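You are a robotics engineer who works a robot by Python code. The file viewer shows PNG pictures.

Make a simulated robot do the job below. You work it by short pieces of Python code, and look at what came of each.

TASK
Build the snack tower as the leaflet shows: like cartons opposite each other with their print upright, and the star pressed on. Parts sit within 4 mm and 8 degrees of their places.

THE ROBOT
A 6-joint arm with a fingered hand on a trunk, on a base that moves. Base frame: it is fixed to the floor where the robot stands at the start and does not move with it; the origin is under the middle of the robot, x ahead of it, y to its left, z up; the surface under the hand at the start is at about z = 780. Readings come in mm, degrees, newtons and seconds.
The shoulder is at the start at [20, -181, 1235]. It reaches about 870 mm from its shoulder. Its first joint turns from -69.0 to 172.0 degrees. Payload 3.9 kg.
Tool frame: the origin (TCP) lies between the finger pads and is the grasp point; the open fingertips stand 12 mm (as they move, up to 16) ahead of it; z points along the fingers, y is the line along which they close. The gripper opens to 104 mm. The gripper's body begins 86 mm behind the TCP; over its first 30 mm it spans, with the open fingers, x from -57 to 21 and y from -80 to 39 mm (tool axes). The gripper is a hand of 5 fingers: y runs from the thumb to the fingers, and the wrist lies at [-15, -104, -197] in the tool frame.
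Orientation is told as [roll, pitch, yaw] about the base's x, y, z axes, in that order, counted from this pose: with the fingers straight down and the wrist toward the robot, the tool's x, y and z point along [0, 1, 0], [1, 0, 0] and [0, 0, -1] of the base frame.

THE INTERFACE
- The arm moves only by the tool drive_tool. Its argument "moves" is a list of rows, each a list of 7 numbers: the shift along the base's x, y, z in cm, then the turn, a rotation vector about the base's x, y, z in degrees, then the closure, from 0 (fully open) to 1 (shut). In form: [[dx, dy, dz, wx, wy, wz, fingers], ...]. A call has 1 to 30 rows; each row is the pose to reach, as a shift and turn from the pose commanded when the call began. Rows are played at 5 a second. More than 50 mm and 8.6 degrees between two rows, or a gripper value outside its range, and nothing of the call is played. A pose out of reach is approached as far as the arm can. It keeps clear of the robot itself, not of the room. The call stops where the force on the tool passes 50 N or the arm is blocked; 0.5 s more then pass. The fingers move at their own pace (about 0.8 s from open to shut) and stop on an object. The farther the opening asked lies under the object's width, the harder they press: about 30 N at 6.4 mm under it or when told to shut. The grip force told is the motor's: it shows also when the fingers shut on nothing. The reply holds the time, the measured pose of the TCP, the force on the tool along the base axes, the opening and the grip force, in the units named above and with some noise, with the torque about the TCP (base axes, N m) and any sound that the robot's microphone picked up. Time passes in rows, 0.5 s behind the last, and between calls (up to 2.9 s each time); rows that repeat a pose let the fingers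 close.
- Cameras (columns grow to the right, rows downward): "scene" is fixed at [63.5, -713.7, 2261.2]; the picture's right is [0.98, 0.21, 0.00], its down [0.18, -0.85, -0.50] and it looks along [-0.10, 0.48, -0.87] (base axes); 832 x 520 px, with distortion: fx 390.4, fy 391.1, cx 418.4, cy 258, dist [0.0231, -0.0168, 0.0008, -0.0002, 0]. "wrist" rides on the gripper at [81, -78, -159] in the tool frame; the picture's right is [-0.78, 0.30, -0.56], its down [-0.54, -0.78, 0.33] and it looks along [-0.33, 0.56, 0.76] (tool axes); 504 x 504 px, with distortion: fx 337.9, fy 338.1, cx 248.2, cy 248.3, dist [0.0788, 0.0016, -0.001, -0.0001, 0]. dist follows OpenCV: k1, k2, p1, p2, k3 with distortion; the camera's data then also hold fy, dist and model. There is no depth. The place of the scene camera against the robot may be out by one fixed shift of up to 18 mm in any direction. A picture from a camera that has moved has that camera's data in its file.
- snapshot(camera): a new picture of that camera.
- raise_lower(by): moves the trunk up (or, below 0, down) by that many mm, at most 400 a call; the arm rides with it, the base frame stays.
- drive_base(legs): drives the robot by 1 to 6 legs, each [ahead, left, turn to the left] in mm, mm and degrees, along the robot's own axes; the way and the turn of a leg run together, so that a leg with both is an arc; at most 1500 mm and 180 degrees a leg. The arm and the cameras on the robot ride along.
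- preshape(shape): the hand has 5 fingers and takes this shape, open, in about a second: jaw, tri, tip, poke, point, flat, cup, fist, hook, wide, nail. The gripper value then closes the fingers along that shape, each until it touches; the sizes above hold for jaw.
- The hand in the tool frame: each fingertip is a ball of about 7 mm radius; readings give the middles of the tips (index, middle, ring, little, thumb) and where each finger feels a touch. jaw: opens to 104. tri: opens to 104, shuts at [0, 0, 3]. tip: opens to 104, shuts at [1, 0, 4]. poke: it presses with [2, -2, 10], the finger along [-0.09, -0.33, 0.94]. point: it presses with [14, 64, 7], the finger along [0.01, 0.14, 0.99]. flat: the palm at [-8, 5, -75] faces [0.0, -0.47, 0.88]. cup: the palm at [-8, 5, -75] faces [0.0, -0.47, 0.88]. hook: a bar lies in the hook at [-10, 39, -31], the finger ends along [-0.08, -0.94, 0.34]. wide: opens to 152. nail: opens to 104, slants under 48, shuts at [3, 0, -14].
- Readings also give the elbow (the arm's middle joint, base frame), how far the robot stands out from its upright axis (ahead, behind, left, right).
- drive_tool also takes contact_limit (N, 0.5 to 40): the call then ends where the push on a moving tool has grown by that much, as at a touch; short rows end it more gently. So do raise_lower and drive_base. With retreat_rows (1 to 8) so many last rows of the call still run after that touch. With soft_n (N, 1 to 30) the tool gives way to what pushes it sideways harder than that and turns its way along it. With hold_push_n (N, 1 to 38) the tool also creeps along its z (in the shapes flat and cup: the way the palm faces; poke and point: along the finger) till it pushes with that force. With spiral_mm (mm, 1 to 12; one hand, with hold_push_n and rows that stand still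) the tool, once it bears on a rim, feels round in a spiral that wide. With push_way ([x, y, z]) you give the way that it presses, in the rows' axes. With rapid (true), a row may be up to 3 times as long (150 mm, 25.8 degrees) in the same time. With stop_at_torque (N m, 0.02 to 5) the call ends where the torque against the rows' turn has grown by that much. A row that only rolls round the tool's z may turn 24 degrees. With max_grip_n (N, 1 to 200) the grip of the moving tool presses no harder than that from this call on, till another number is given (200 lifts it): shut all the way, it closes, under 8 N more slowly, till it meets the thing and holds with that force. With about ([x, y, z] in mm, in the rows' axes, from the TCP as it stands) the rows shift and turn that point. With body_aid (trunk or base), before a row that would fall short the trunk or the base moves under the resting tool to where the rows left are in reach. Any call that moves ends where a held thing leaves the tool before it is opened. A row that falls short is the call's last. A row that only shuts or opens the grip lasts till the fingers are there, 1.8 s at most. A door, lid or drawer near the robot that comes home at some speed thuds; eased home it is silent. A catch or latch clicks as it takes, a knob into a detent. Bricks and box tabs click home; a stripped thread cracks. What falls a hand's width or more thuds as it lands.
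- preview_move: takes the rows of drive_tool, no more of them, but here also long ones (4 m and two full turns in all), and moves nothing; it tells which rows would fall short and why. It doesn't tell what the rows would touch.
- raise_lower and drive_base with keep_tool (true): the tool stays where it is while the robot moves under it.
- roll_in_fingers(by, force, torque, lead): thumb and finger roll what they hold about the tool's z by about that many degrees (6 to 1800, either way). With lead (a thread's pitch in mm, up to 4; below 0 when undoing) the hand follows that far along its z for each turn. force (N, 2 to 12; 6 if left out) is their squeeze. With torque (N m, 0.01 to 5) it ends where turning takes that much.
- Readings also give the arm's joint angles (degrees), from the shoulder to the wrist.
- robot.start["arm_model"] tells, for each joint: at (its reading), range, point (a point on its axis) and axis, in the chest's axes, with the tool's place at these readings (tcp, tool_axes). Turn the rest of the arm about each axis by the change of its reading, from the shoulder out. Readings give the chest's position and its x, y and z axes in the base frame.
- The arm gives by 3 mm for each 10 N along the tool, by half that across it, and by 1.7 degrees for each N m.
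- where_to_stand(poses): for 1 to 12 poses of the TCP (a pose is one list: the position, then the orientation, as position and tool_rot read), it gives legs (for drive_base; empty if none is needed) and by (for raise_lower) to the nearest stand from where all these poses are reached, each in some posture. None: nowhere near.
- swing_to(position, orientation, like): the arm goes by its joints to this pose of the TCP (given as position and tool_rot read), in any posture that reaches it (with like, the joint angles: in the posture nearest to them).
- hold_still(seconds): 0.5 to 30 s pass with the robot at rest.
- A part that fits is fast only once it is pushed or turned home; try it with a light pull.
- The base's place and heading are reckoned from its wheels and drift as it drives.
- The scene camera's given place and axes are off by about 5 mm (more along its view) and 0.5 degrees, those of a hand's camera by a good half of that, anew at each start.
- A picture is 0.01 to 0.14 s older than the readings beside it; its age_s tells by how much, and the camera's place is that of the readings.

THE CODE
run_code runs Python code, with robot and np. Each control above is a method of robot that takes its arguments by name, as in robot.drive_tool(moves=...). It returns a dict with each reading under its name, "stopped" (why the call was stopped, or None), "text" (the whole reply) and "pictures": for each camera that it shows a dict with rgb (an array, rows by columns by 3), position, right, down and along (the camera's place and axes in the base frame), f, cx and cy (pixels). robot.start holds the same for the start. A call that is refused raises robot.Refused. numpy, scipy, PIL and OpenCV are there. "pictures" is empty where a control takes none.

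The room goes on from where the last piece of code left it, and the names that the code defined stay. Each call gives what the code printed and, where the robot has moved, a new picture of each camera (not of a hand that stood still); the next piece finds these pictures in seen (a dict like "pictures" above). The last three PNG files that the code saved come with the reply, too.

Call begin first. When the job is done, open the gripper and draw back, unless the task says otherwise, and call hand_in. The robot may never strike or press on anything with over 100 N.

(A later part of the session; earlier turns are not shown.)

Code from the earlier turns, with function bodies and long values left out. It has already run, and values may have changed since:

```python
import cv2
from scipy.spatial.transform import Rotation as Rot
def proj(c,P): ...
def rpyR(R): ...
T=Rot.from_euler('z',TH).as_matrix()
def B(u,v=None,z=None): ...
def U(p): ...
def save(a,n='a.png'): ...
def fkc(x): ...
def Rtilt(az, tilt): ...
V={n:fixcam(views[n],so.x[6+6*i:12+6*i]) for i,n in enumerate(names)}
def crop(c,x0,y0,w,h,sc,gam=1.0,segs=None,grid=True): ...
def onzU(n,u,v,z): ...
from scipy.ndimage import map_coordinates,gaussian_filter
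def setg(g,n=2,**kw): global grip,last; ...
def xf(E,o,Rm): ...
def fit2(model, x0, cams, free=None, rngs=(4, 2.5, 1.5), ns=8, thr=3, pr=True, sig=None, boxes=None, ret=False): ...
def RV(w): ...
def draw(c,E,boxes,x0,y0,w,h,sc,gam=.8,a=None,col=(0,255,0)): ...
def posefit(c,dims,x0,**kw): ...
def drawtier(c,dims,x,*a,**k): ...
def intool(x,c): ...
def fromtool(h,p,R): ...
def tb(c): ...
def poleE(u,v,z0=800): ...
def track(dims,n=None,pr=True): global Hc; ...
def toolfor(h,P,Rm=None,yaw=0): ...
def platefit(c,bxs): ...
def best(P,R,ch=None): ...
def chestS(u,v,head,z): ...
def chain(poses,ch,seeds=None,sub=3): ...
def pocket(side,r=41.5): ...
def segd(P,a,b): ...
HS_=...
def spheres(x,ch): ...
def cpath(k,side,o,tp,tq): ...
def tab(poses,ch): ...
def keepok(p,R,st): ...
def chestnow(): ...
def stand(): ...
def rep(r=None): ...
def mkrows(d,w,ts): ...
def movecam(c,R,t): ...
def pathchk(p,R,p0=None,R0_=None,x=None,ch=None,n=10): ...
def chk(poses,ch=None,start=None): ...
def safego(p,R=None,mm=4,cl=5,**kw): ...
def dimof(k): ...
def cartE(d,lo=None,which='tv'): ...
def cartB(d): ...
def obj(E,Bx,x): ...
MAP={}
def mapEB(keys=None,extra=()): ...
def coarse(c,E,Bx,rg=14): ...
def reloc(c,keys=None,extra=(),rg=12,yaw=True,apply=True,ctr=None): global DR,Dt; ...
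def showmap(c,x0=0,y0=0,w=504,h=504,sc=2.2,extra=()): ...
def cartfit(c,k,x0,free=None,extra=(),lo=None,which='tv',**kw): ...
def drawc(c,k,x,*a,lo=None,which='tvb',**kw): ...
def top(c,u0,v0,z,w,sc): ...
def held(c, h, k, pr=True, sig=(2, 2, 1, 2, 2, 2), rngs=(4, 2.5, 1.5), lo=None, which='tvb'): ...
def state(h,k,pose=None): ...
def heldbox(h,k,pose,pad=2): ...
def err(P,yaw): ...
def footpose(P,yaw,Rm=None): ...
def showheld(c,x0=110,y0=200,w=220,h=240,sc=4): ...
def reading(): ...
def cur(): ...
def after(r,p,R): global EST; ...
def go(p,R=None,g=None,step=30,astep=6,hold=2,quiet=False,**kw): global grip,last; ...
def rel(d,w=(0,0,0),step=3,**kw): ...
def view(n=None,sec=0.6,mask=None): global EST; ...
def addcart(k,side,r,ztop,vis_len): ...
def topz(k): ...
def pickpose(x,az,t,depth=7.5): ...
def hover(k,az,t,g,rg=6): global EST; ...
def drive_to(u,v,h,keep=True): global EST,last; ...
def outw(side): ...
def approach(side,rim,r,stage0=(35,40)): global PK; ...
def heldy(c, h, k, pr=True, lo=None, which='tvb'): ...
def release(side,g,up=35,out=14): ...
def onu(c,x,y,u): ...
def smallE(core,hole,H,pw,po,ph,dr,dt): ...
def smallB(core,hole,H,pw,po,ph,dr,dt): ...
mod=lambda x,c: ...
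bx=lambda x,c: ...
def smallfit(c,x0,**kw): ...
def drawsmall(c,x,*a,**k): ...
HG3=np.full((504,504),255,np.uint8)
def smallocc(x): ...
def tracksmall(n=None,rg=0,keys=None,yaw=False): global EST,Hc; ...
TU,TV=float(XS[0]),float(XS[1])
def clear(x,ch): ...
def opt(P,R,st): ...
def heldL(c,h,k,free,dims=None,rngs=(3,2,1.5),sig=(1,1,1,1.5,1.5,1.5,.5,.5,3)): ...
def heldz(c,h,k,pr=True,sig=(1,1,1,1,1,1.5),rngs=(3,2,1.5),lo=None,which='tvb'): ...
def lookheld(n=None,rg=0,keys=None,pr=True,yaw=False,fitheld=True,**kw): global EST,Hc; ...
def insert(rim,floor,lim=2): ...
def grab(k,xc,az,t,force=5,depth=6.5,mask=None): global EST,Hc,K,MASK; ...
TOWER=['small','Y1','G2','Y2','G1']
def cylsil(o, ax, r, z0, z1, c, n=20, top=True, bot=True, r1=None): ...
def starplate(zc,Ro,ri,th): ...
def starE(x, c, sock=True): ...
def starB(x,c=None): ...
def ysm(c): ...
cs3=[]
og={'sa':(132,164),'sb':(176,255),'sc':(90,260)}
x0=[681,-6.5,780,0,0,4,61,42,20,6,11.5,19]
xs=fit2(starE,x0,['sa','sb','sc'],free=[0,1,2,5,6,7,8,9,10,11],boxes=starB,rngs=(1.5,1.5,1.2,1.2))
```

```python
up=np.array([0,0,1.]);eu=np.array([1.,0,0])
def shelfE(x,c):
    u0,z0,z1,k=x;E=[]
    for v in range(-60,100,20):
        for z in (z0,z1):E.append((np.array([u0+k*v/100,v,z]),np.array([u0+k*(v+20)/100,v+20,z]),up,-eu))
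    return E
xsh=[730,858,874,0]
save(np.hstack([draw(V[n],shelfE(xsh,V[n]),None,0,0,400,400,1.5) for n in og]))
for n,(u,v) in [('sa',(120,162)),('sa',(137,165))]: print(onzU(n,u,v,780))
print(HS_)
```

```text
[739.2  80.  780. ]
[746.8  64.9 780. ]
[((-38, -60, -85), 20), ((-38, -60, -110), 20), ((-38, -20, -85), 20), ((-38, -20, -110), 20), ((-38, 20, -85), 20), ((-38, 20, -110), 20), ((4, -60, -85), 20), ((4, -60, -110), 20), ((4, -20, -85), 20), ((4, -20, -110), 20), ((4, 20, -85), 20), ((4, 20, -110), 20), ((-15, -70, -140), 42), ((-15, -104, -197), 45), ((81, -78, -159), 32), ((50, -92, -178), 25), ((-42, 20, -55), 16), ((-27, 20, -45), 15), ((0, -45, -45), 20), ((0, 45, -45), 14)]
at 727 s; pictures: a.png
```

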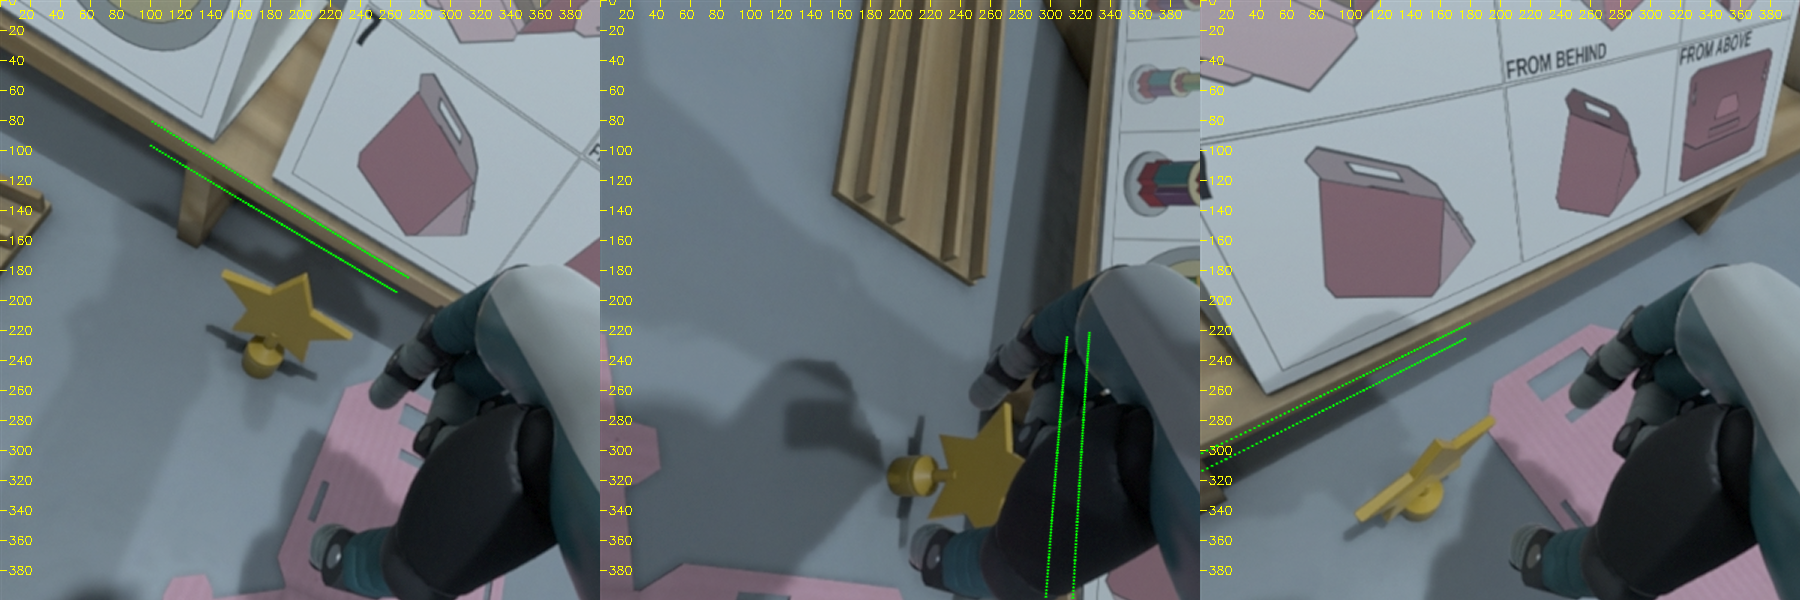

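```python
Rg=Rtilt(93.4,0)
for st in [(-15,328,15),(-15,300,10),(-15,250,5),(-15,200,0),(-15,328,0),(-15,380,0)]:
    print(st,opt((681.4,-6.4,847),Rg,st),opt((681.4,-6.4,930),Rg,st),opt((600,30,1120),Rg,st))
for st in [(-50,600,2),(-85,640,2),(-70,560,2),(-100,560,2),(-100,500,2),(-130,500,2)]:
    print(st,opt((433,278,1068),Rtilt(90,0),st),opt((433,278,1130),Rtilt(90,0),st))
chk([(B(660,-10,935),Rg),(B(681.4,-6.4,910),Rg),(B(681.4,-6.4,847),Rg)])
```

```text
(-15, 328, 15) m28 c[159, 10] J[44, 26, 30, 28, -42, -16] m52 c[184, 51] J[37, 29, 56, 27, -59, -5] m23 c[267, 216] J[29, 43, 102, 35, -92, 17]
(-15, 300, 10) m13 c[171, 11] J[55, 18, 15, 23, -35, -19] m43 c[185, 51] J[43, 20, 51, 19, -59, -7] m17 c[236, 216] J[38, 25, 98, 22, -98, 8]
(-15, 250, 5) none m32 c[191, 51] J[47, 9, 47, 10, -58, -5] m16 c[216, 216] J[43, 8, 93, 7, -99, 2]
(-15, 200, 0) none m22 c[201, 51] J[51, -1, 40, 1, -54, -3] m16 c[217, 216] J[46, -7, 87, -5, -96, -2]
(-15, 328, 0) none none m20 c[210, 216] J[47, 12, 86, 14, -95, -3]
(-15, 380, 0) none none m22 c[211, 216] J[47, 19, 82, 21, -93, -5]
(-50, 600, 2) m21 c[84, 335] J[15, 33, 120, 30, -94, 17] m12 c[143, 366] J[24, 36, 122, 35, -103, 20]
(-85, 640, 2) m25 c[84, 335] J[21, 36, 109, 33, -90, 13] m17 c[143, 366] J[28, 38, 111, 37, -98, 14]
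(-70, 560, 2) m15 c[84, 335] J[22, 19, 117, 17, -100, 10] m5 c[143, 366] J[30, 20, 118, 20, -110, 11]
(-100, 560, 2) m17 c[84, 335] J[26, 16, 109, 15, -98, 7] m7 c[143, 366] J[34, 17, 111, 17, -108, 8]
(-100, 500, 2) m14 c[84, 335] J[28, 3, 109, 2, -101, 2] m5 c[143, 366] J[36, 3, 111, 2, -110, 2]
(-130, 500, 2) m18 c[84, 335] J[32, 3, 102, 1, -97, 2] m9 c[143, 366] J[39, 3, 104, 2, -106, 2]
  -> [660. -10. 935.] margin 46 clear [141.0, 72.0, 173.0] [30, 32, 66, 28, -62, -1]
  -> [681.4  -6.4 910. ] margin 51 clear [178.0, 41.0, 155.0] [37, 29, 53, 26, -56, -6]
  -> [681.4  -6.4 847. ] margin 30 clear [159.0, 10.0, 92.0] [43, 26, 32, 27, -43, -14]
at 727 s; pictures: none, as the robot has not moved
```

```python
last=robot.preshape(shape='tri');grip=0;rep()
setg(0.75,4,max_grip_n=12);rep();print(last['fingertips'])
safego(B(660,-10,935),Rg)
safego(B(681.4,-6.4,905),Rg)
c=view('s1',mask=HG3);print(last['fingertips'])
save(draw(c,starE(xs,c),starB(xs),60,150,300,300,3))
```

```text
t 727.8 U [639.7 -29.  928.7] rpyT [ 15.2   0.2 -60. ] F [-0.6 -0.6  0.8] gap 97.9 grip 0.0 J [24, 26, 72, -7, -71, 76] stop None
t 730.7 U [639.7 -29.  928.7] rpyT [ 15.2   0.2 -60. ] F [0.  0.1 0. ] gap 25.2 grip 0.0 J [24, 26, 72, -7, -71, 76] stop None
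[[8.9, 20.4, 3.8], [-8.7, 20.2, 4.2], [-24.7, -5.8, -55.7], [-35.5, -7.5, -62.2], [0.2, -20.8, 3.6]]
t 733.5 U [659.9  -9.2 933.8] rpyT [0.  0.2 3.3] F [-0.1 -0.   0.2] gap 25.2 grip 0.0 J [30, 32, 67, 27, -63, 0] stop None
t 734.8 U [682.3  -5.6 902.4] rpyT [0.  0.2 3.3] F [ 0.3 -0.2 -0.2] gap 25.6 grip 0.0 J [37, 28, 52, 25, -56, -6] stop None
[[8.9, 20.4, 3.8], [-8.7, 20.2, 4.2], [-24.7, -5.8, -55.7], [-35.5, -7.5, -62.2], [0.2, -20.8, 3.6]]
at 735 s; pictures: scene, wrist, a.png
```

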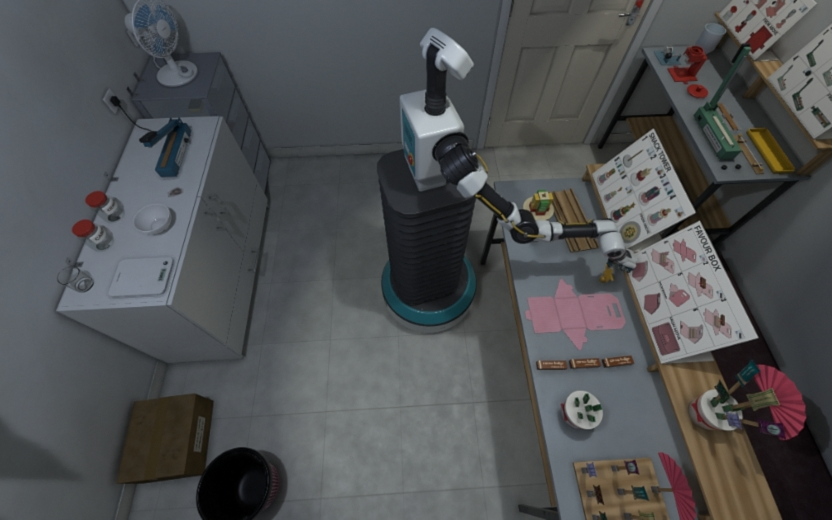

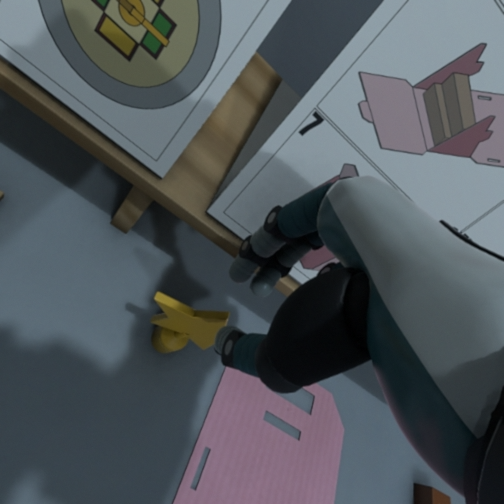

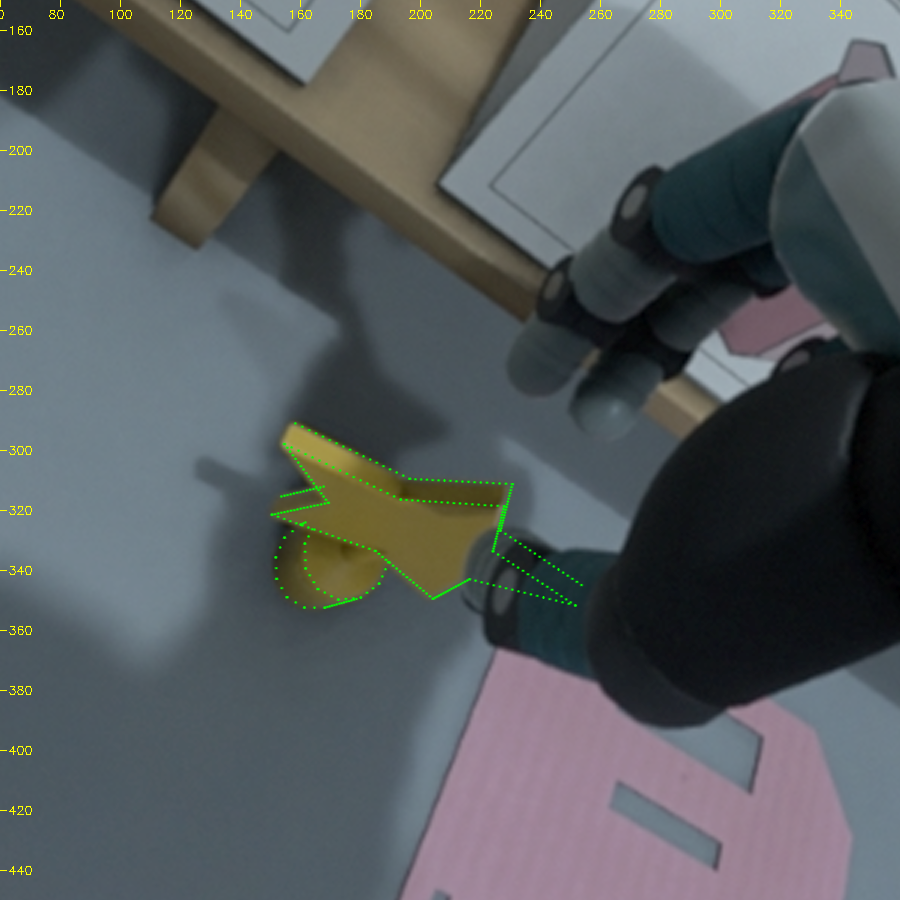

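```python
def handmask(c,polys):
    m=np.full((504,504),255,np.uint8)
    for p in polys: cv2.fillPoly(m,[np.array(p,np.int32)],0)
    return m
HS1=handmask(c,[[(210,330),(225,320),(262,328),(272,300),(250,298),(224,275),(240,235),(275,200),(320,172),(360,170),(504,240),(504,504),(440,470),(380,385),(330,390),(290,398),(255,380),(215,368)]])
c['mask']=HS1
x1=fit2(starE,xs,[c],free=[0,1,5],boxes=starB,rngs=(2,1.5,1.2))
EST=c['tcp'];print(U(EST[0]))
Rg=Rtilt(90+3.4,0)
safego(B(x1[0],x1[1],903),Rg,quiet=True)
safego(B(x1[0],x1[1],865),Rg,step=5,contact_limit=2.5,cl=0)
c=view('s2',mask=HS1)
save(draw(c,starE(x1,c),starB(x1),100,170,250,250,3.5))
```

```text
[681.02, -5.77, 778.37, 0.0, 0.0, 3.17, 62.65, 41.51, 21.19, 5.07, 11.92, 21.48] n 176 med 0.25 sd [0.05, 0.05, 0.19]
[682.2  -4.7 902.2]
t 738.3 U [680.   -7.  866.4] rpyT [0.1 0.1 3.5] F [ 0.1 -0.3 -0.4] gap 25.6 grip 0.1 J [38, 27, 44, 26, -49, -9] stop None
at 739 s; pictures: scene, wrist, a.png
```

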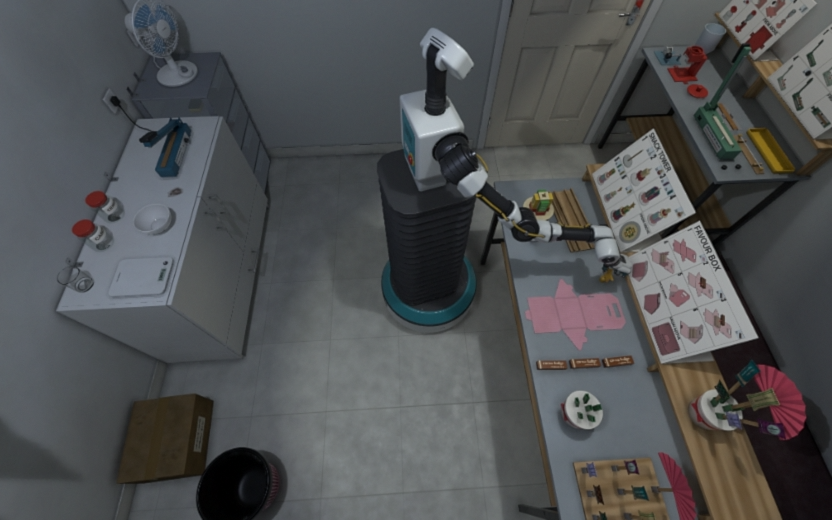

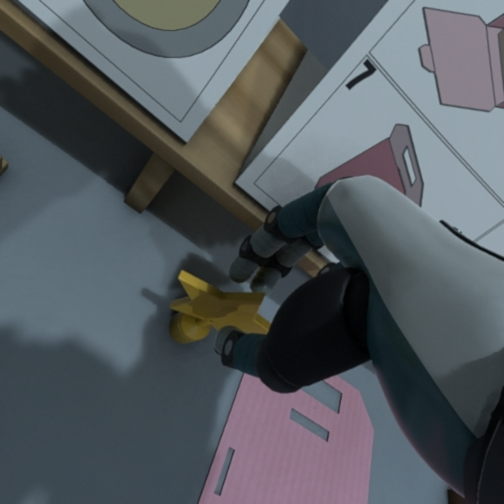

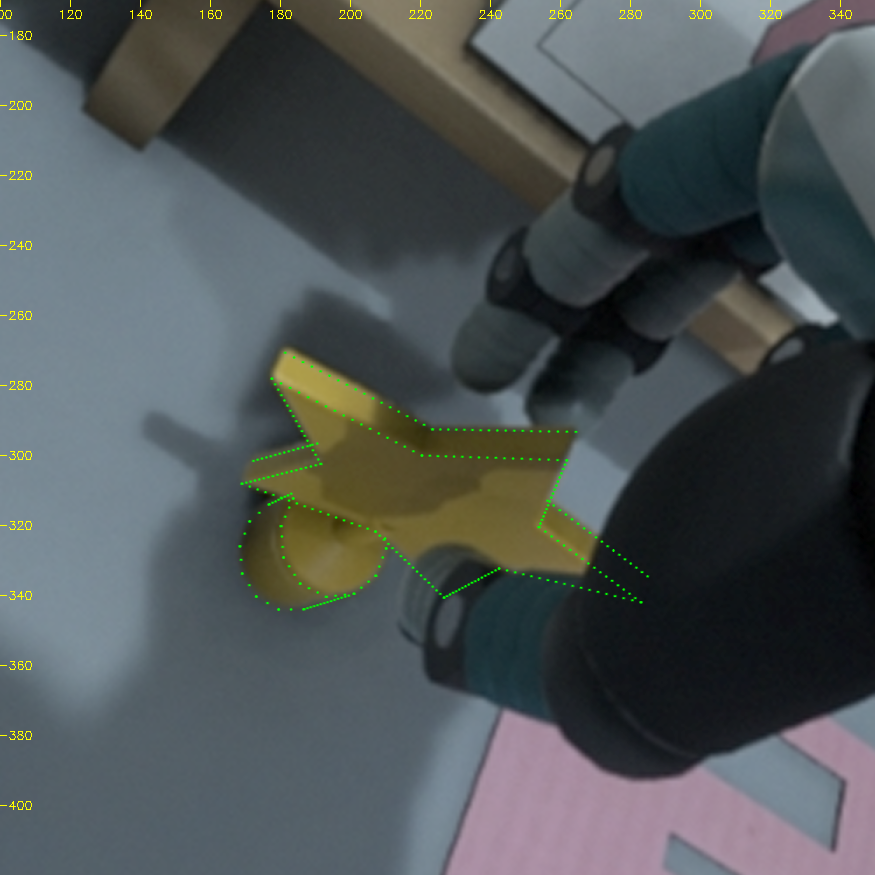

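```python
x2=fit2(starE,x1,[c],free=[0,1,5],boxes=starB,rngs=(2,1.5,1.2))
EST=c['tcp'];print(U(EST[0]),intool(x2,c)[0])
safego(B(x2[0],x2[1],845.5),Rg,step=4,contact_limit=2.5,cl=0)
c=view('s3',mask=HS1)
x3=fit2(starE,x2,[c],free=[0,1,5],boxes=starB,rngs=(2,1.5,1.2))
h=intool(x3,c);print(h[0],np.round(h[1],3),U(c['tcp'][0]))
x3b=fit2(starE,x2,[c],free=[0,1,2,5],boxes=starB,rngs=(2,1.5,1.2))
save(draw(c,starE(x3,c),starB(x3),150,220,160,160,5.5))
```

```text
[681.64, -5.5, 778.37, 0.0, 0.0, 3.41, 62.65, 41.51, 21.19, 5.07, 11.92, 21.48] n 178 med 0.28 sd [0.05, 0.05, 0.21]
[679.3  -5.4 866.6] [-0.4  2.4 88.2]
t 741.3 U [681.9  -7.6 844.3] rpyT [0.1 0.1 3.5] F [-0.1  0.2 -0.2] gap 25.6 grip 0.1 J [43, 26, 33, 27, -43, -14] stop None
[681.61, -5.91, 778.37, 0.0, 0.0, 3.18, 62.65, 41.51, 21.19, 5.07, 11.92, 21.48] n 134 med 0.24 sd [0.05, 0.05, 0.27]
[ 0.5 -0.3 67.6] [[-0.  1.  0.]
 [ 1.  0. -0.]
 [-0.  0. -1.]] [682.   -6.6 846. ]
[680.52, -4.94, 781.61, 0.0, 0.0, 4.51, 62.65, 41.51, 21.19, 5.07, 11.92, 21.48] n 134 med 0.18 sd [0.32, 0.29, 0.95, 0.44]
at 742 s; pictures: scene, wrist, a.png
```

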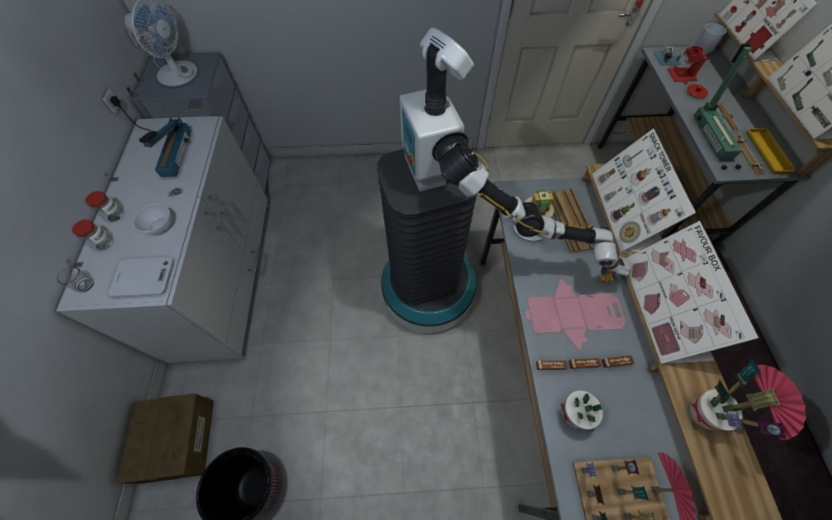

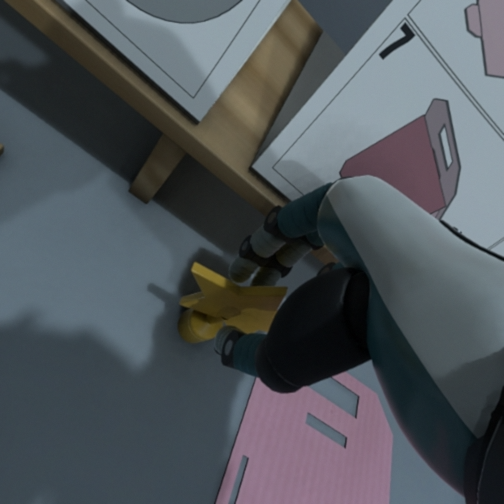

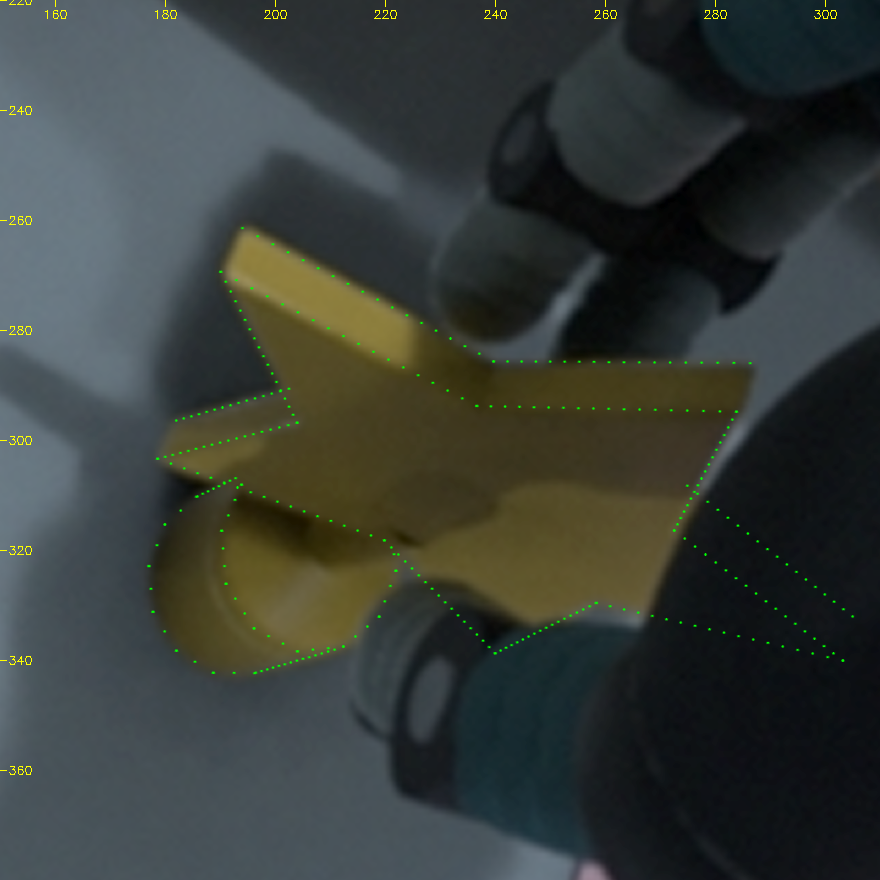

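```python
setg(0.88,3,max_grip_n=7);rep()
setg(1.0,8,max_grip_n=7);rep();print(last['fingertips'])
c=view('s4',mask=HS1);rep()
save(np.hstack([draw(V['s3'],starE(x3,V['s3']),starB(x3),150,220,160,160,5),crop(c,150,220,160,160,5,.8)]))
```

```text
t 743.2 U [682.1  -7.5 844.7] rpyT [0.1 0.1 3.5] F [-0.  -0.2  0. ] gap 14.4 grip 0.0 J [42, 26, 34, 27, -43, -14] stop None
t 745.6 U [682.1  -7.5 844.8] rpyT [0.1 0.1 3.5] F [ 0.2 -0.1  0.3] gap 2.4 grip 6.7 J [42, 26, 34, 27, -43, -14] stop None
    touch: [[7.2, 2.7, 4.6], [-9.1, 1.9, 3.9], -, -, [-1.0, -2.6, 2.9]]
[[7.6, 7.5, 3.7], [-8.8, 8.4, 3.7], [-25.0, -5.1, -65.3], [-36.7, -6.6, -69.8], [-0.6, -9.1, 2.8]]
t 746.2 U [682.1  -7.5 844.8] rpyT [0.1 0.1 3.5] F [0.1 0.1 0.4] gap 2.4 grip 7.2 J [42, 26, 34, 27, -43, -14] stop None
    touch: [[7.7, 3.0, 4.2], [-9.4, 1.5, 4.1], -, -, [0.3, -3.7, 2.5]]
at 746 s; pictures: scene, wrist, a.png
```

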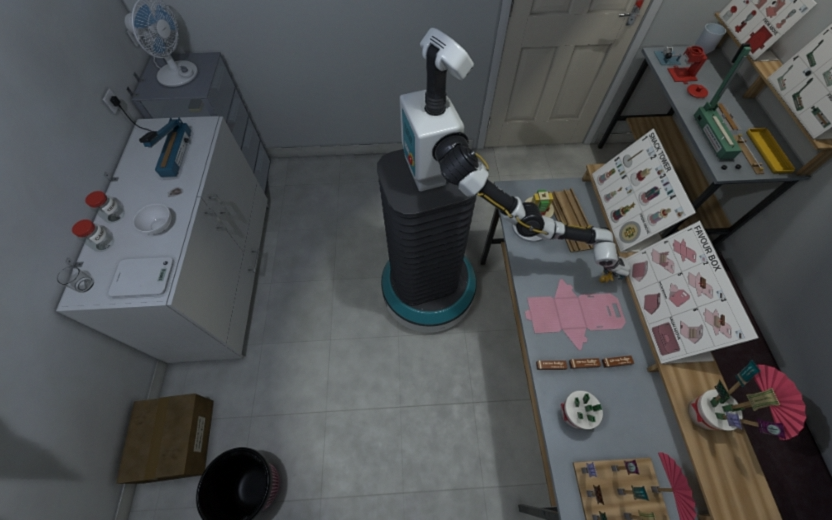

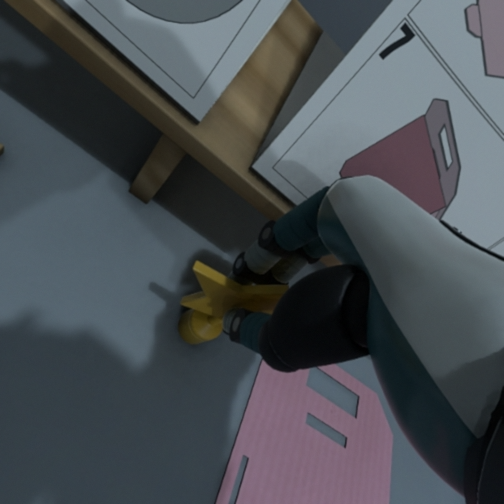

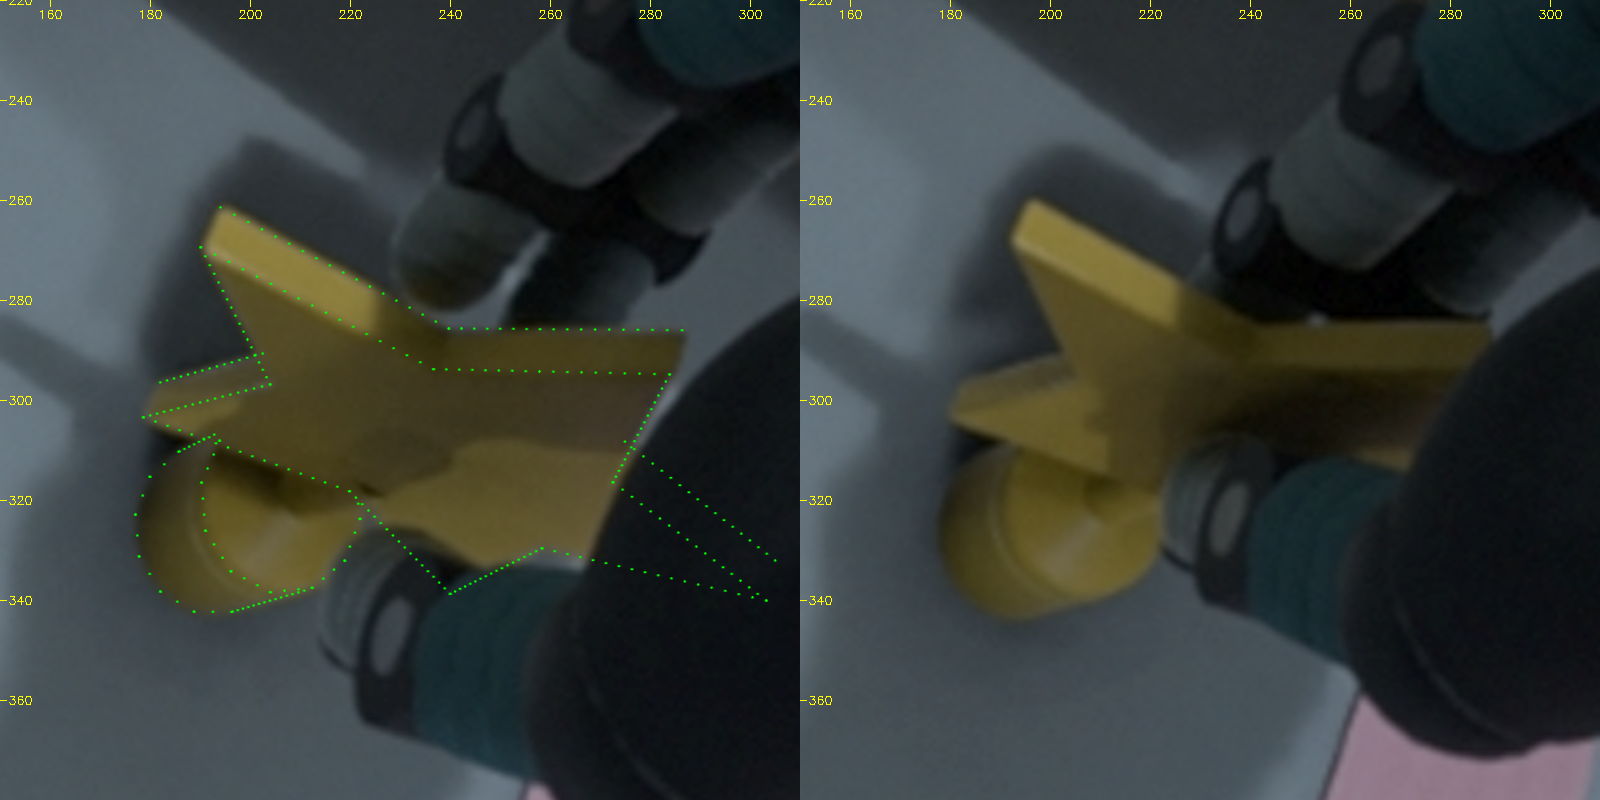

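```python
EST=c['tcp']
rel([0,0,20],step=4)
c=view('s5',mask=HS1);rep();print(last['fingertips'])
rel([-10,0,60],step=12)
c=view('s6',mask=HS1);rep()
save(np.hstack([crop(V[n],160,240,140,120,4,.7) for n in ['s4','s5','s6']]))
```

```text
t 747.7 U [682.2  -8.5 864.6] rpyT [0.1 0.1 3.5] F [ 0.2  0.  -0. ] gap 2.4 grip 7.3 J [40, 27, 42, 26, -48, -10] stop None
    touch: [[7.7, 3.3, 4.4], [-9.3, 2.0, 3.9], -, -, [0.5, -3.8, 2.9]]
t 748.3 U [682.3  -8.1 864.6] rpyT [0.1 0.1 3.5] F [-0.2 -0.1 -0.5] gap 2.4 grip 7.1 J [40, 27, 42, 26, -48, -10] stop None
    touch: [[7.8, 3.4, 4.2], [-9.3, 2.4, 3.8], -, -, [0.0, -3.4, 2.4]]
[[7.6, 7.5, 3.7], [-8.8, 8.4, 3.7], [-25.1, -4.1, -65.7], [-36.7, -6.6, -69.8], [-0.6, -9.1, 2.8]]
t 750.7 U [673.5  -7.7 926.2] rpyT [0.1 0.1 3.5] F [0.1 0.4 0.2] gap 2.4 grip 7.9 J [34, 30, 60, 27, -60, -3] stop None
    touch: [[8.0, 3.2, 4.4], [-9.1, 2.7, 4.0], -, -, [-0.2, -2.5, 3.1]]
t 751.3 U [673.4  -7.8 926. ] rpyT [0.1 0.1 3.5] F [ 0.3  0.4 -0.4] gap 2.4 grip 6.5 J [34, 30, 60, 27, -60, -3] stop None
    touch: [[8.3, 2.6, 4.1], [-9.9, 3.0, 4.6], -, -, [0.0, -3.7, 2.2]]
at 751 s; pictures: scene, wrist, a.png
```

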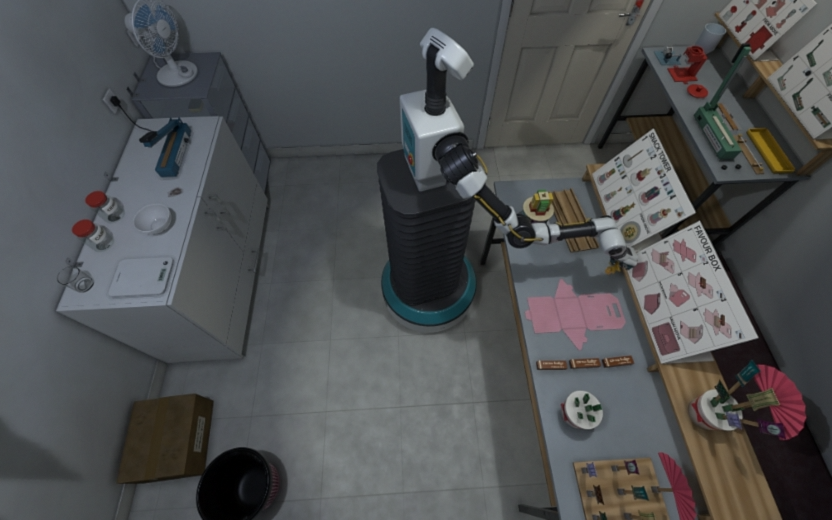

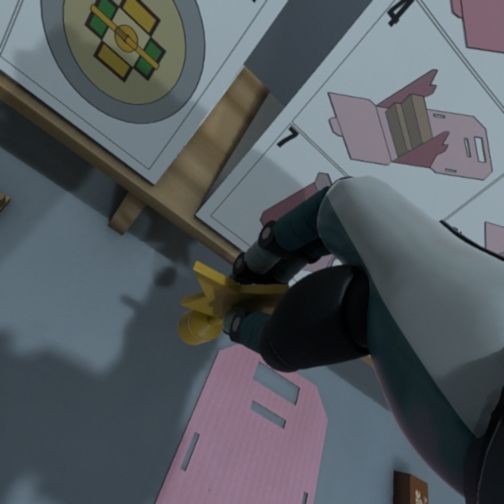

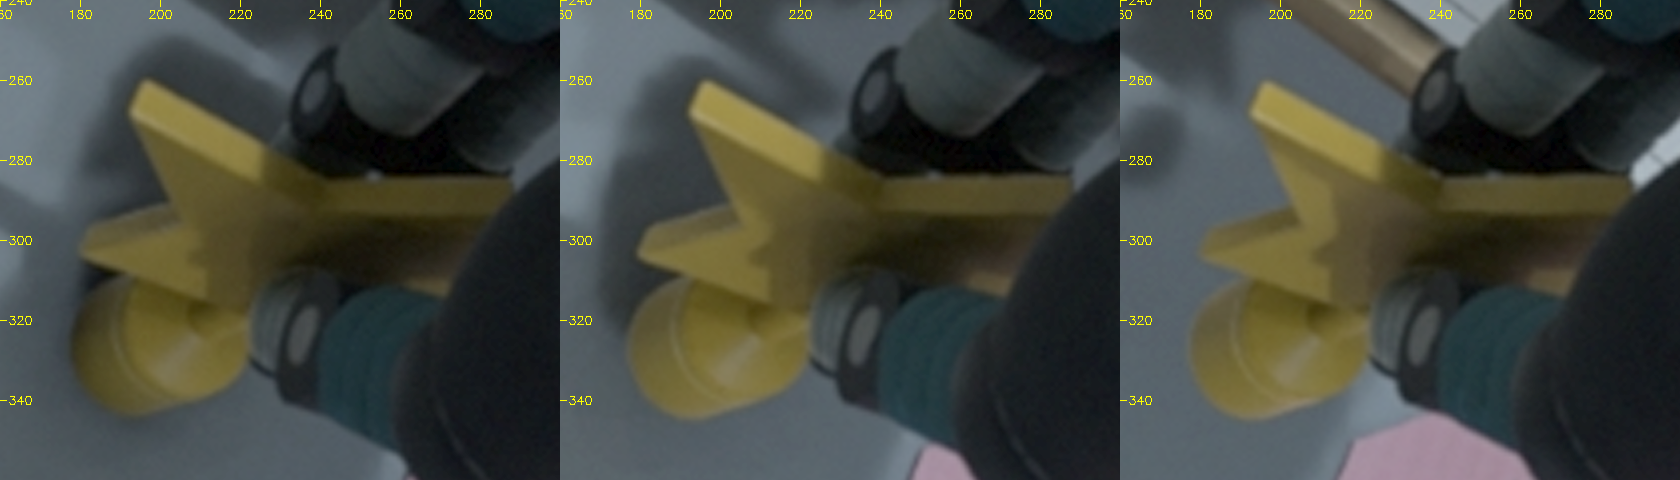

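```python
names=['sa','sb','sc','s1','s2','s3'];cams=[V[n] for n in names]
HSB=handmask(c,[[(300,170),(245,265),(262,285),(290,292),(272,320),(262,348),(240,342),(205,360),(215,395),(300,410),(440,504),(504,504),(504,200)]])
V['sb']['mask']=HSB
for i,cc in enumerate(cams): cc['id']=i
def shf(x,c): return np.r_[x[:3]+x[12+3*c['id']:15+3*c['id']],x[3:12]]
X0=np.r_[681.3,-6,779.5,0,0,3.3,62,41.5,21,5,11.6,20,np.zeros(18)]
X=fit2(lambda x,c:starE(shf(x,c),c),X0,cams,free=[0,1,2,5,6,7,8,9,10,11]+list(range(12,30)),boxes=lambda x,c:starB(shf(x,c)),rngs=(2,1.5,1.2),sig=[5]*12+[.3]*18)
ims=[]
for n in names:
    cc=V[n];u,v=proj(cc,B(681,-6,830))[0];ims.append(draw(cc,starE(shf(X,cc),cc),starB(shf(X,cc)),int(u-65),int(v-55),130,110,4))
save(np.vstack([np.hstack(ims[:3]),np.hstack(ims[3:])]))
```

```text
[681.6, -6.13, 778.35, 0.0, 0.0, 3.36, 62.57, 41.12, 20.77, 5.56, 11.99, 21.59, 1.47, -0.28, 0.29, 0.16, -0.18, -0.34, -0.01, -0.44, -0.1, -0.29, 0.15, -0.72, 0.06, 0.64, 0.11, -0.14, 0.39, 0.65] n 1161 med 0.19 sd [0.35, 0.29, 0.87, 0.08, 0.21, 0.21, 0.1, 0.06, 0.04, 0.11, 0.39, 0.29, 0.44, 0.39, 0.34, 0.5, 0.26, 0.33, 0.38, 0.27, 0.33, 0.66, 0.23, 0.35, 0.35, 0.25, 0.34, 0.53]
at 751 s; pictures: a.png
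```

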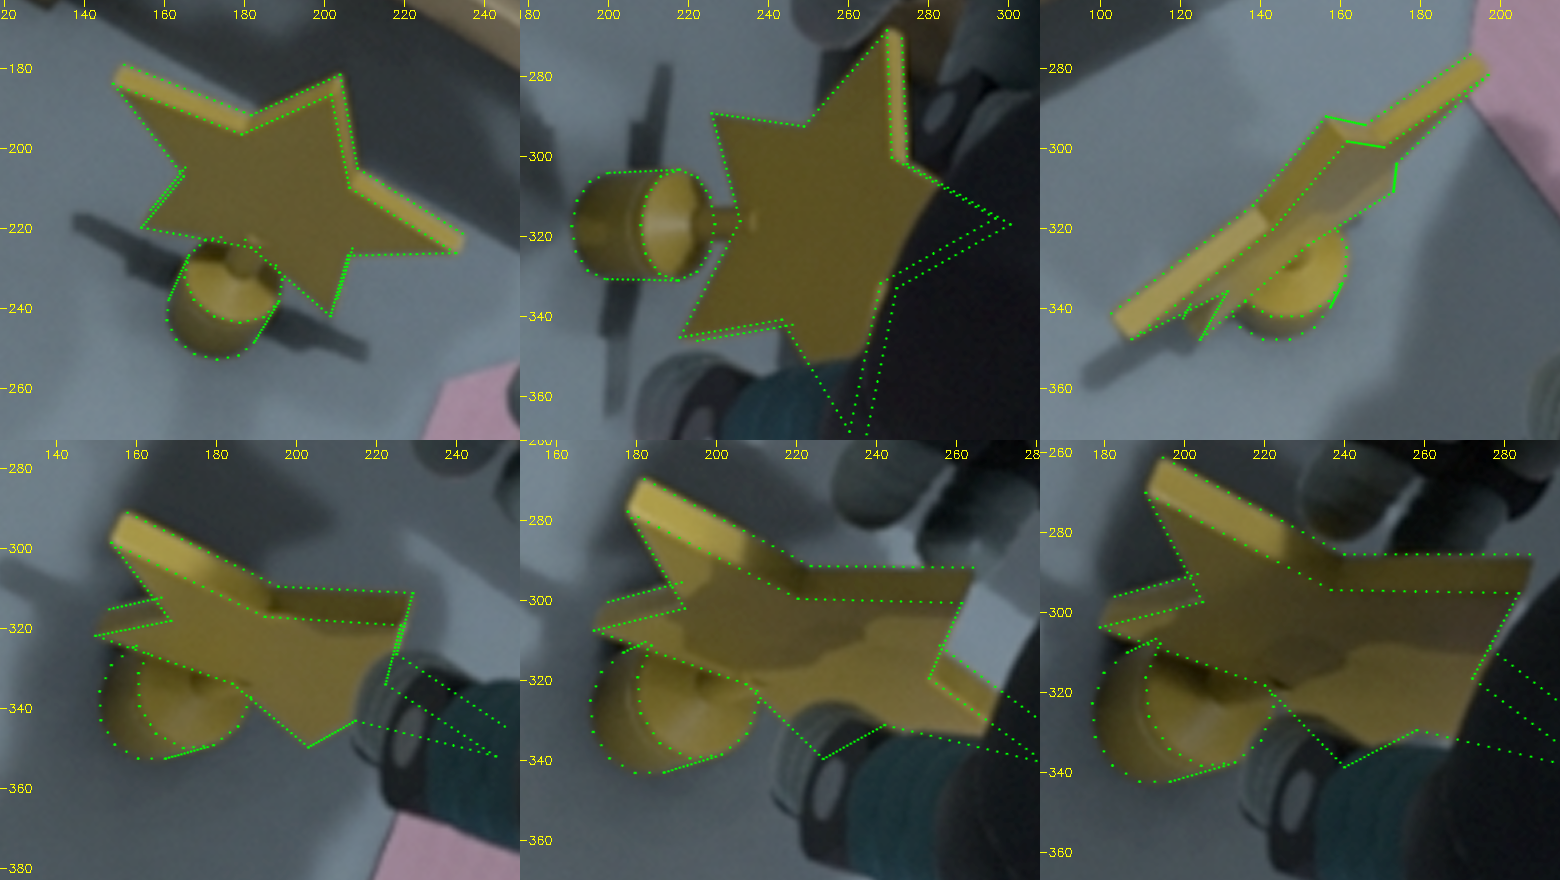

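```python
SH=X[6:12].copy()
Hs0=intool(shf(X,V['s3']),V['s3']);print(Hs0[0])
HS2=handmask(c,[[(219,320),(228,303),(272,308),(285,290),(288,281),(242,281),(226,272),(232,250),(262,218),(320,172),(360,170),(504,240),(504,504),(440,470),(380,365),(330,366),(290,378),(255,358),(220,338)]])
def instar(c,H,rngs=(2.5,1.5,1.2),sig=[1,1,.4,1.5,1.5,1.5]):
    # pose of held star; parameters are about the grip point (plate centre)
    p,R=c['tcp'];x=fromtool(H,p,R);Rm=RV(x[3:6]);ctr=x[:3]+Rm@[0,0,SH[0]]
    def mkx(y):
        R2=RV(y[3:6])@Rm;return np.r_[ctr+y[:3]-R2@[0,0,SH[0]],Rot.from_matrix(R2).as_rotvec(degrees=True),SH]
    c['mask']=HS2
    y=fit2(lambda y,c:starE(mkx(y),c),np.zeros(6),[c],boxes=lambda y,c:starB(mkx(y)),rngs=rngs,sig=[s*.4 for s in sig])
    x=mkx(y);h=intool(x,c);print('  star',np.round(x[:6],2),'in tool',np.round(h[0],2),'axis in tool',np.round(h[1][:,2],3));return x,h
ims=[]
for n in ['s4','s5','s6']:
    x,Hs=instar(V[n],Hs0);ims.append(draw(V[n],starE(x,V[n]),starB(x),160,240,140,120,4,.7))
save(np.hstack(ims))
print(stand())
```

```text
[ 0.7 -0.4 66.9]
[-0.92, 0.52, 3.41, -0.01, 0.58, -0.14] n 166 med 0.19 sd [0.37, 0.27, 0.84, 0.1, 0.13, 0.29]
  star [679.8  -5.2 782.5   0.    0.6   3.2] in tool [ 1.3 -2.  63.5] axis in tool [ 0.  0. -1.]
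[-1.45, 0.97, 4.33, -0.0, 0.95, 0.1] n 145 med 0.21 sd [0.35, 0.26, 0.79, 0.11, 0.13, 0.3]
  star [679.9  -5.3 802.7  -0.1   0.8   3.4] in tool [ 1.8 -2.9 62.6] axis in tool [ 0.  0. -1.]
[0.61, -0.78, -0.06, -0.31, 1.61, -0.62] n 140 med 0.2 sd [0.15, 0.13, 0.23, 0.13, 0.12, 0.33]
  star [670.7  -7.  859.4  -0.3   1.4   2.6] in tool [-0.3 -1.6 67. ] axis in tool [ 0.  0. -1.]
(np.float64(-15.44946454710169), np.float64(327.58733008213085), np.float64(15.24364853858051))
at 751 s; pictures: a.png
```

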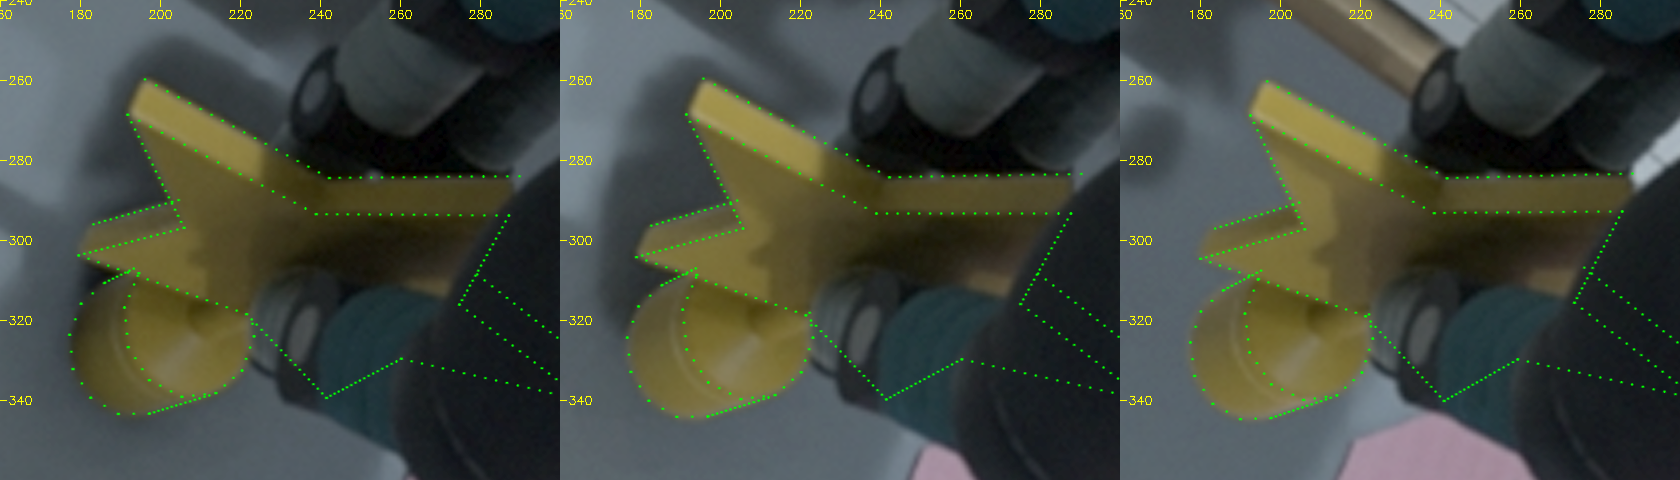

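```python
x,Hs=instar(V['s6'],Hs0,sig=[1,1,.1,1.5,1.5,1.5])
R9=Rtilt(93,0)
st=chk([(B(660,-10,1000),R9),(B(640,-20,1125),R9)])
q=st[2];s0=np.array(stand())
for tgt in [(-85,640,2),(-70,620,4)]:
    for t in np.linspace(0,1,7):
        ch=chestS(*(s0*(1-t)+np.array(tgt)*t),1336);a,b,ps,ax=fkc(q)
        print(np.round(t,2),U(ch[0]+ch[1]@a),clear(q,ch))
```

```text
[0.59, -0.76, -0.0, -0.31, 1.6, -0.61] n 140 med 0.2 sd [0.11, 0.11, 0.05, 0.13, 0.11, 0.32]
  star [670.7  -7.  859.4  -0.3   1.4   2.7] in tool [-0.3 -1.7 66.9] axis in tool [ 0.  0. -1.]
  -> [ 660.  -10. 1000.] margin 43 clear [189.0, 62.0, 178.0] [32, 35, 74, 29, -72, 3]
  -> [ 640.  -20. 1125.] margin 27 clear [226.0, 112.0, 257.0] [38, 42, 86, 35, -88, 8]
0.0 [ 641.5  -15.2 1127.9] [278.  184.1 328.5]
0.17 [ 616.2   11.9 1127.9] [257.9 206.  328.5]
0.33 [ 590.    39.4 1127.9] [242.8 228.8 328.5]
0.5 [ 562.8   67.6 1127.9] [231.3 252.5 328.5]
0.67 [ 534.7   96.3 1127.9] [204.8 277.  328.5]
0.83 [ 505.8  125.8 1127.9] [182.5 302.4 328.5]
1.0 [ 475.9  155.9 1127.9] [166.2 328.5 328.5]
0.0 [ 641.5  -15.2 1127.9] [278.  184.1 328.5]
0.17 [ 620.8   12.3 1127.9] [257.3 202.  328.5]
0.33 [ 599.5   40.1 1127.9] [240.7 220.6 328.5]
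0.5 [ 577.5   68.3 1127.9] [229.  239.7 328.5]
0.67 [ 554.8   97.  1127.9] [209.6 259.5 328.5]
0.83 [ 531.5  126.1 1127.9] [186.7 279.9 328.5]
1.0 [ 507.5  155.7 1127.9] [168.5 300.9 328.5]
at 751 s; pictures: none, as the robot has not moved
```

```python
safego(B(660,-10,1000),R9,step=20)
safego(B(640,-20,1125),R9,step=20)
drive_to(-85,640,2,keep=False)
c=view('t0',mask=HS2);rep()
x,Hs=instar(c,Hs,sig=[1,1,.1,1.5,1.5,1.5])
print(MAP.keys())
```

```text
t 752.6 U [660.8 -10.9 999.2] rpyT [0.  0.  2.9] F [-0.4  0.2  0.2] gap 2.4 grip 6.9 J [32, 35, 75, 29, -72, 3] stop None
    touch: [[8.2, 2.9, 4.1], [-9.0, 3.2, 4.0], -, -, [-0.5, -4.4, 2.8]]
t 754.5 U [ 641.1  -20.4 1125.4] rpyT [0.  0.  2.9] F [-0.2  0.3 -0.4] gap 2.4 grip 7.1 J [38, 43, 87, 35, -89, 8] stop None
    touch: [[8.0, 3.5, 5.0], [-9.1, 3.7, 4.1], -, -, [0.0, -3.1, 3.2]]
t 757.3 U [ 472.5  145.  1124.4] rpyT [ -0.3  -0.3 -10.4] F [0.3 0.1 0.4] gap 2.4 grip 7.2 J [37, 43, 87, 35, -88, 8] stop None
    touch: [[7.8, 2.7, 4.3], [-9.4, 3.1, 3.4], -, -, [0.6, -3.0, 3.1]]
stand [-92.8 634.5   2.1]
t 757.9 U [ 472.4  144.6 1124.7] rpyT [ -0.3  -0.3 -10.4] F [ 0.1 -0.  -0.5] gap 2.4 grip 6.9 J [37, 43, 88, 35, -88, 8] stop None
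    touch: [[8.3, 3.0, 4.6], [-9.8, 3.4, 3.5], -, -, [0.5, -2.9, 2.9]]
[0.18, -0.2, -0.0, 0.6, 0.14, 0.85] n 149 med 0.23 sd [0.08, 0.11, 0.05, 0.12, 0.08, 0.29]
  star [ 471.   145.8 1058.3    0.     1.4  -10.4] in tool [ 0.1 -1.7 66.9] axis in tool [-0.  0. -1.]
dict_keys(['big', 'plate', 'pole', 'T1', 'P1', 'T2', 'P2', 'small', 'Y1', 'G2', 'Y2', 'G1'])
at 758 s; pictures: scene, wrist
```

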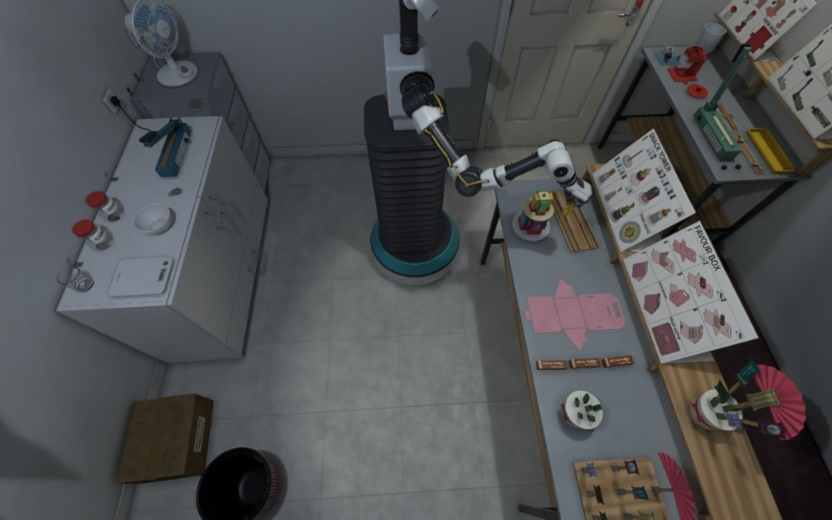

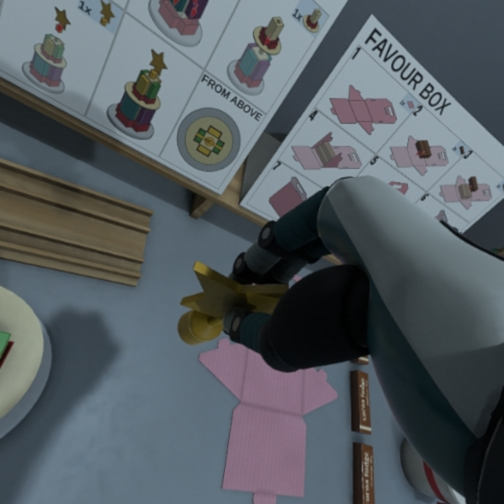

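```python
_,Rp=toolfor(Hs,(TU,TV,1030));print(rpyR(T.T@Rp))
safego(B(450,240,1115),Rp,step=20)
HS3=HS2.copy();cv2.fillPoly(HS3,[np.array([(192,256),(200,256),(245,282),(290,280),(290,320),(225,335),(195,349),(180,344),(173,325),(177,297),(196,288),(188,268)],np.int32)],0)
c=view('t1',mask=HS3)
xr=reloc(c,TOWER+['big','plate'],rg=20)
EST=c['tcp'];print(U(EST[0]))
save(showmap(c,0,150,350,350,3))
```

```text
[-0.2 -1.8 -0.1]
t 759.5 U [ 449.8  240.3 1114.5] rpyT [ 0.2 -1.9 -0.2] F [-0.2  0.6 -0.6] gap 2.4 grip 7.0 J [28, 40, 105, 37, -92, 11] stop None
    touch: [[8.1, 3.1, 4.0], [-9.3, 3.0, 4.1], -, -, [-0.1, -2.9, 3.0]]
[-0.47, 1.49, -1.12, 0.14] n 488 med 0.29 sd [0.04, 0.04, 0.19, 0.07]
[ 449.5  239.1 1116.4]
at 760 s; pictures: scene, wrist, a.png
```

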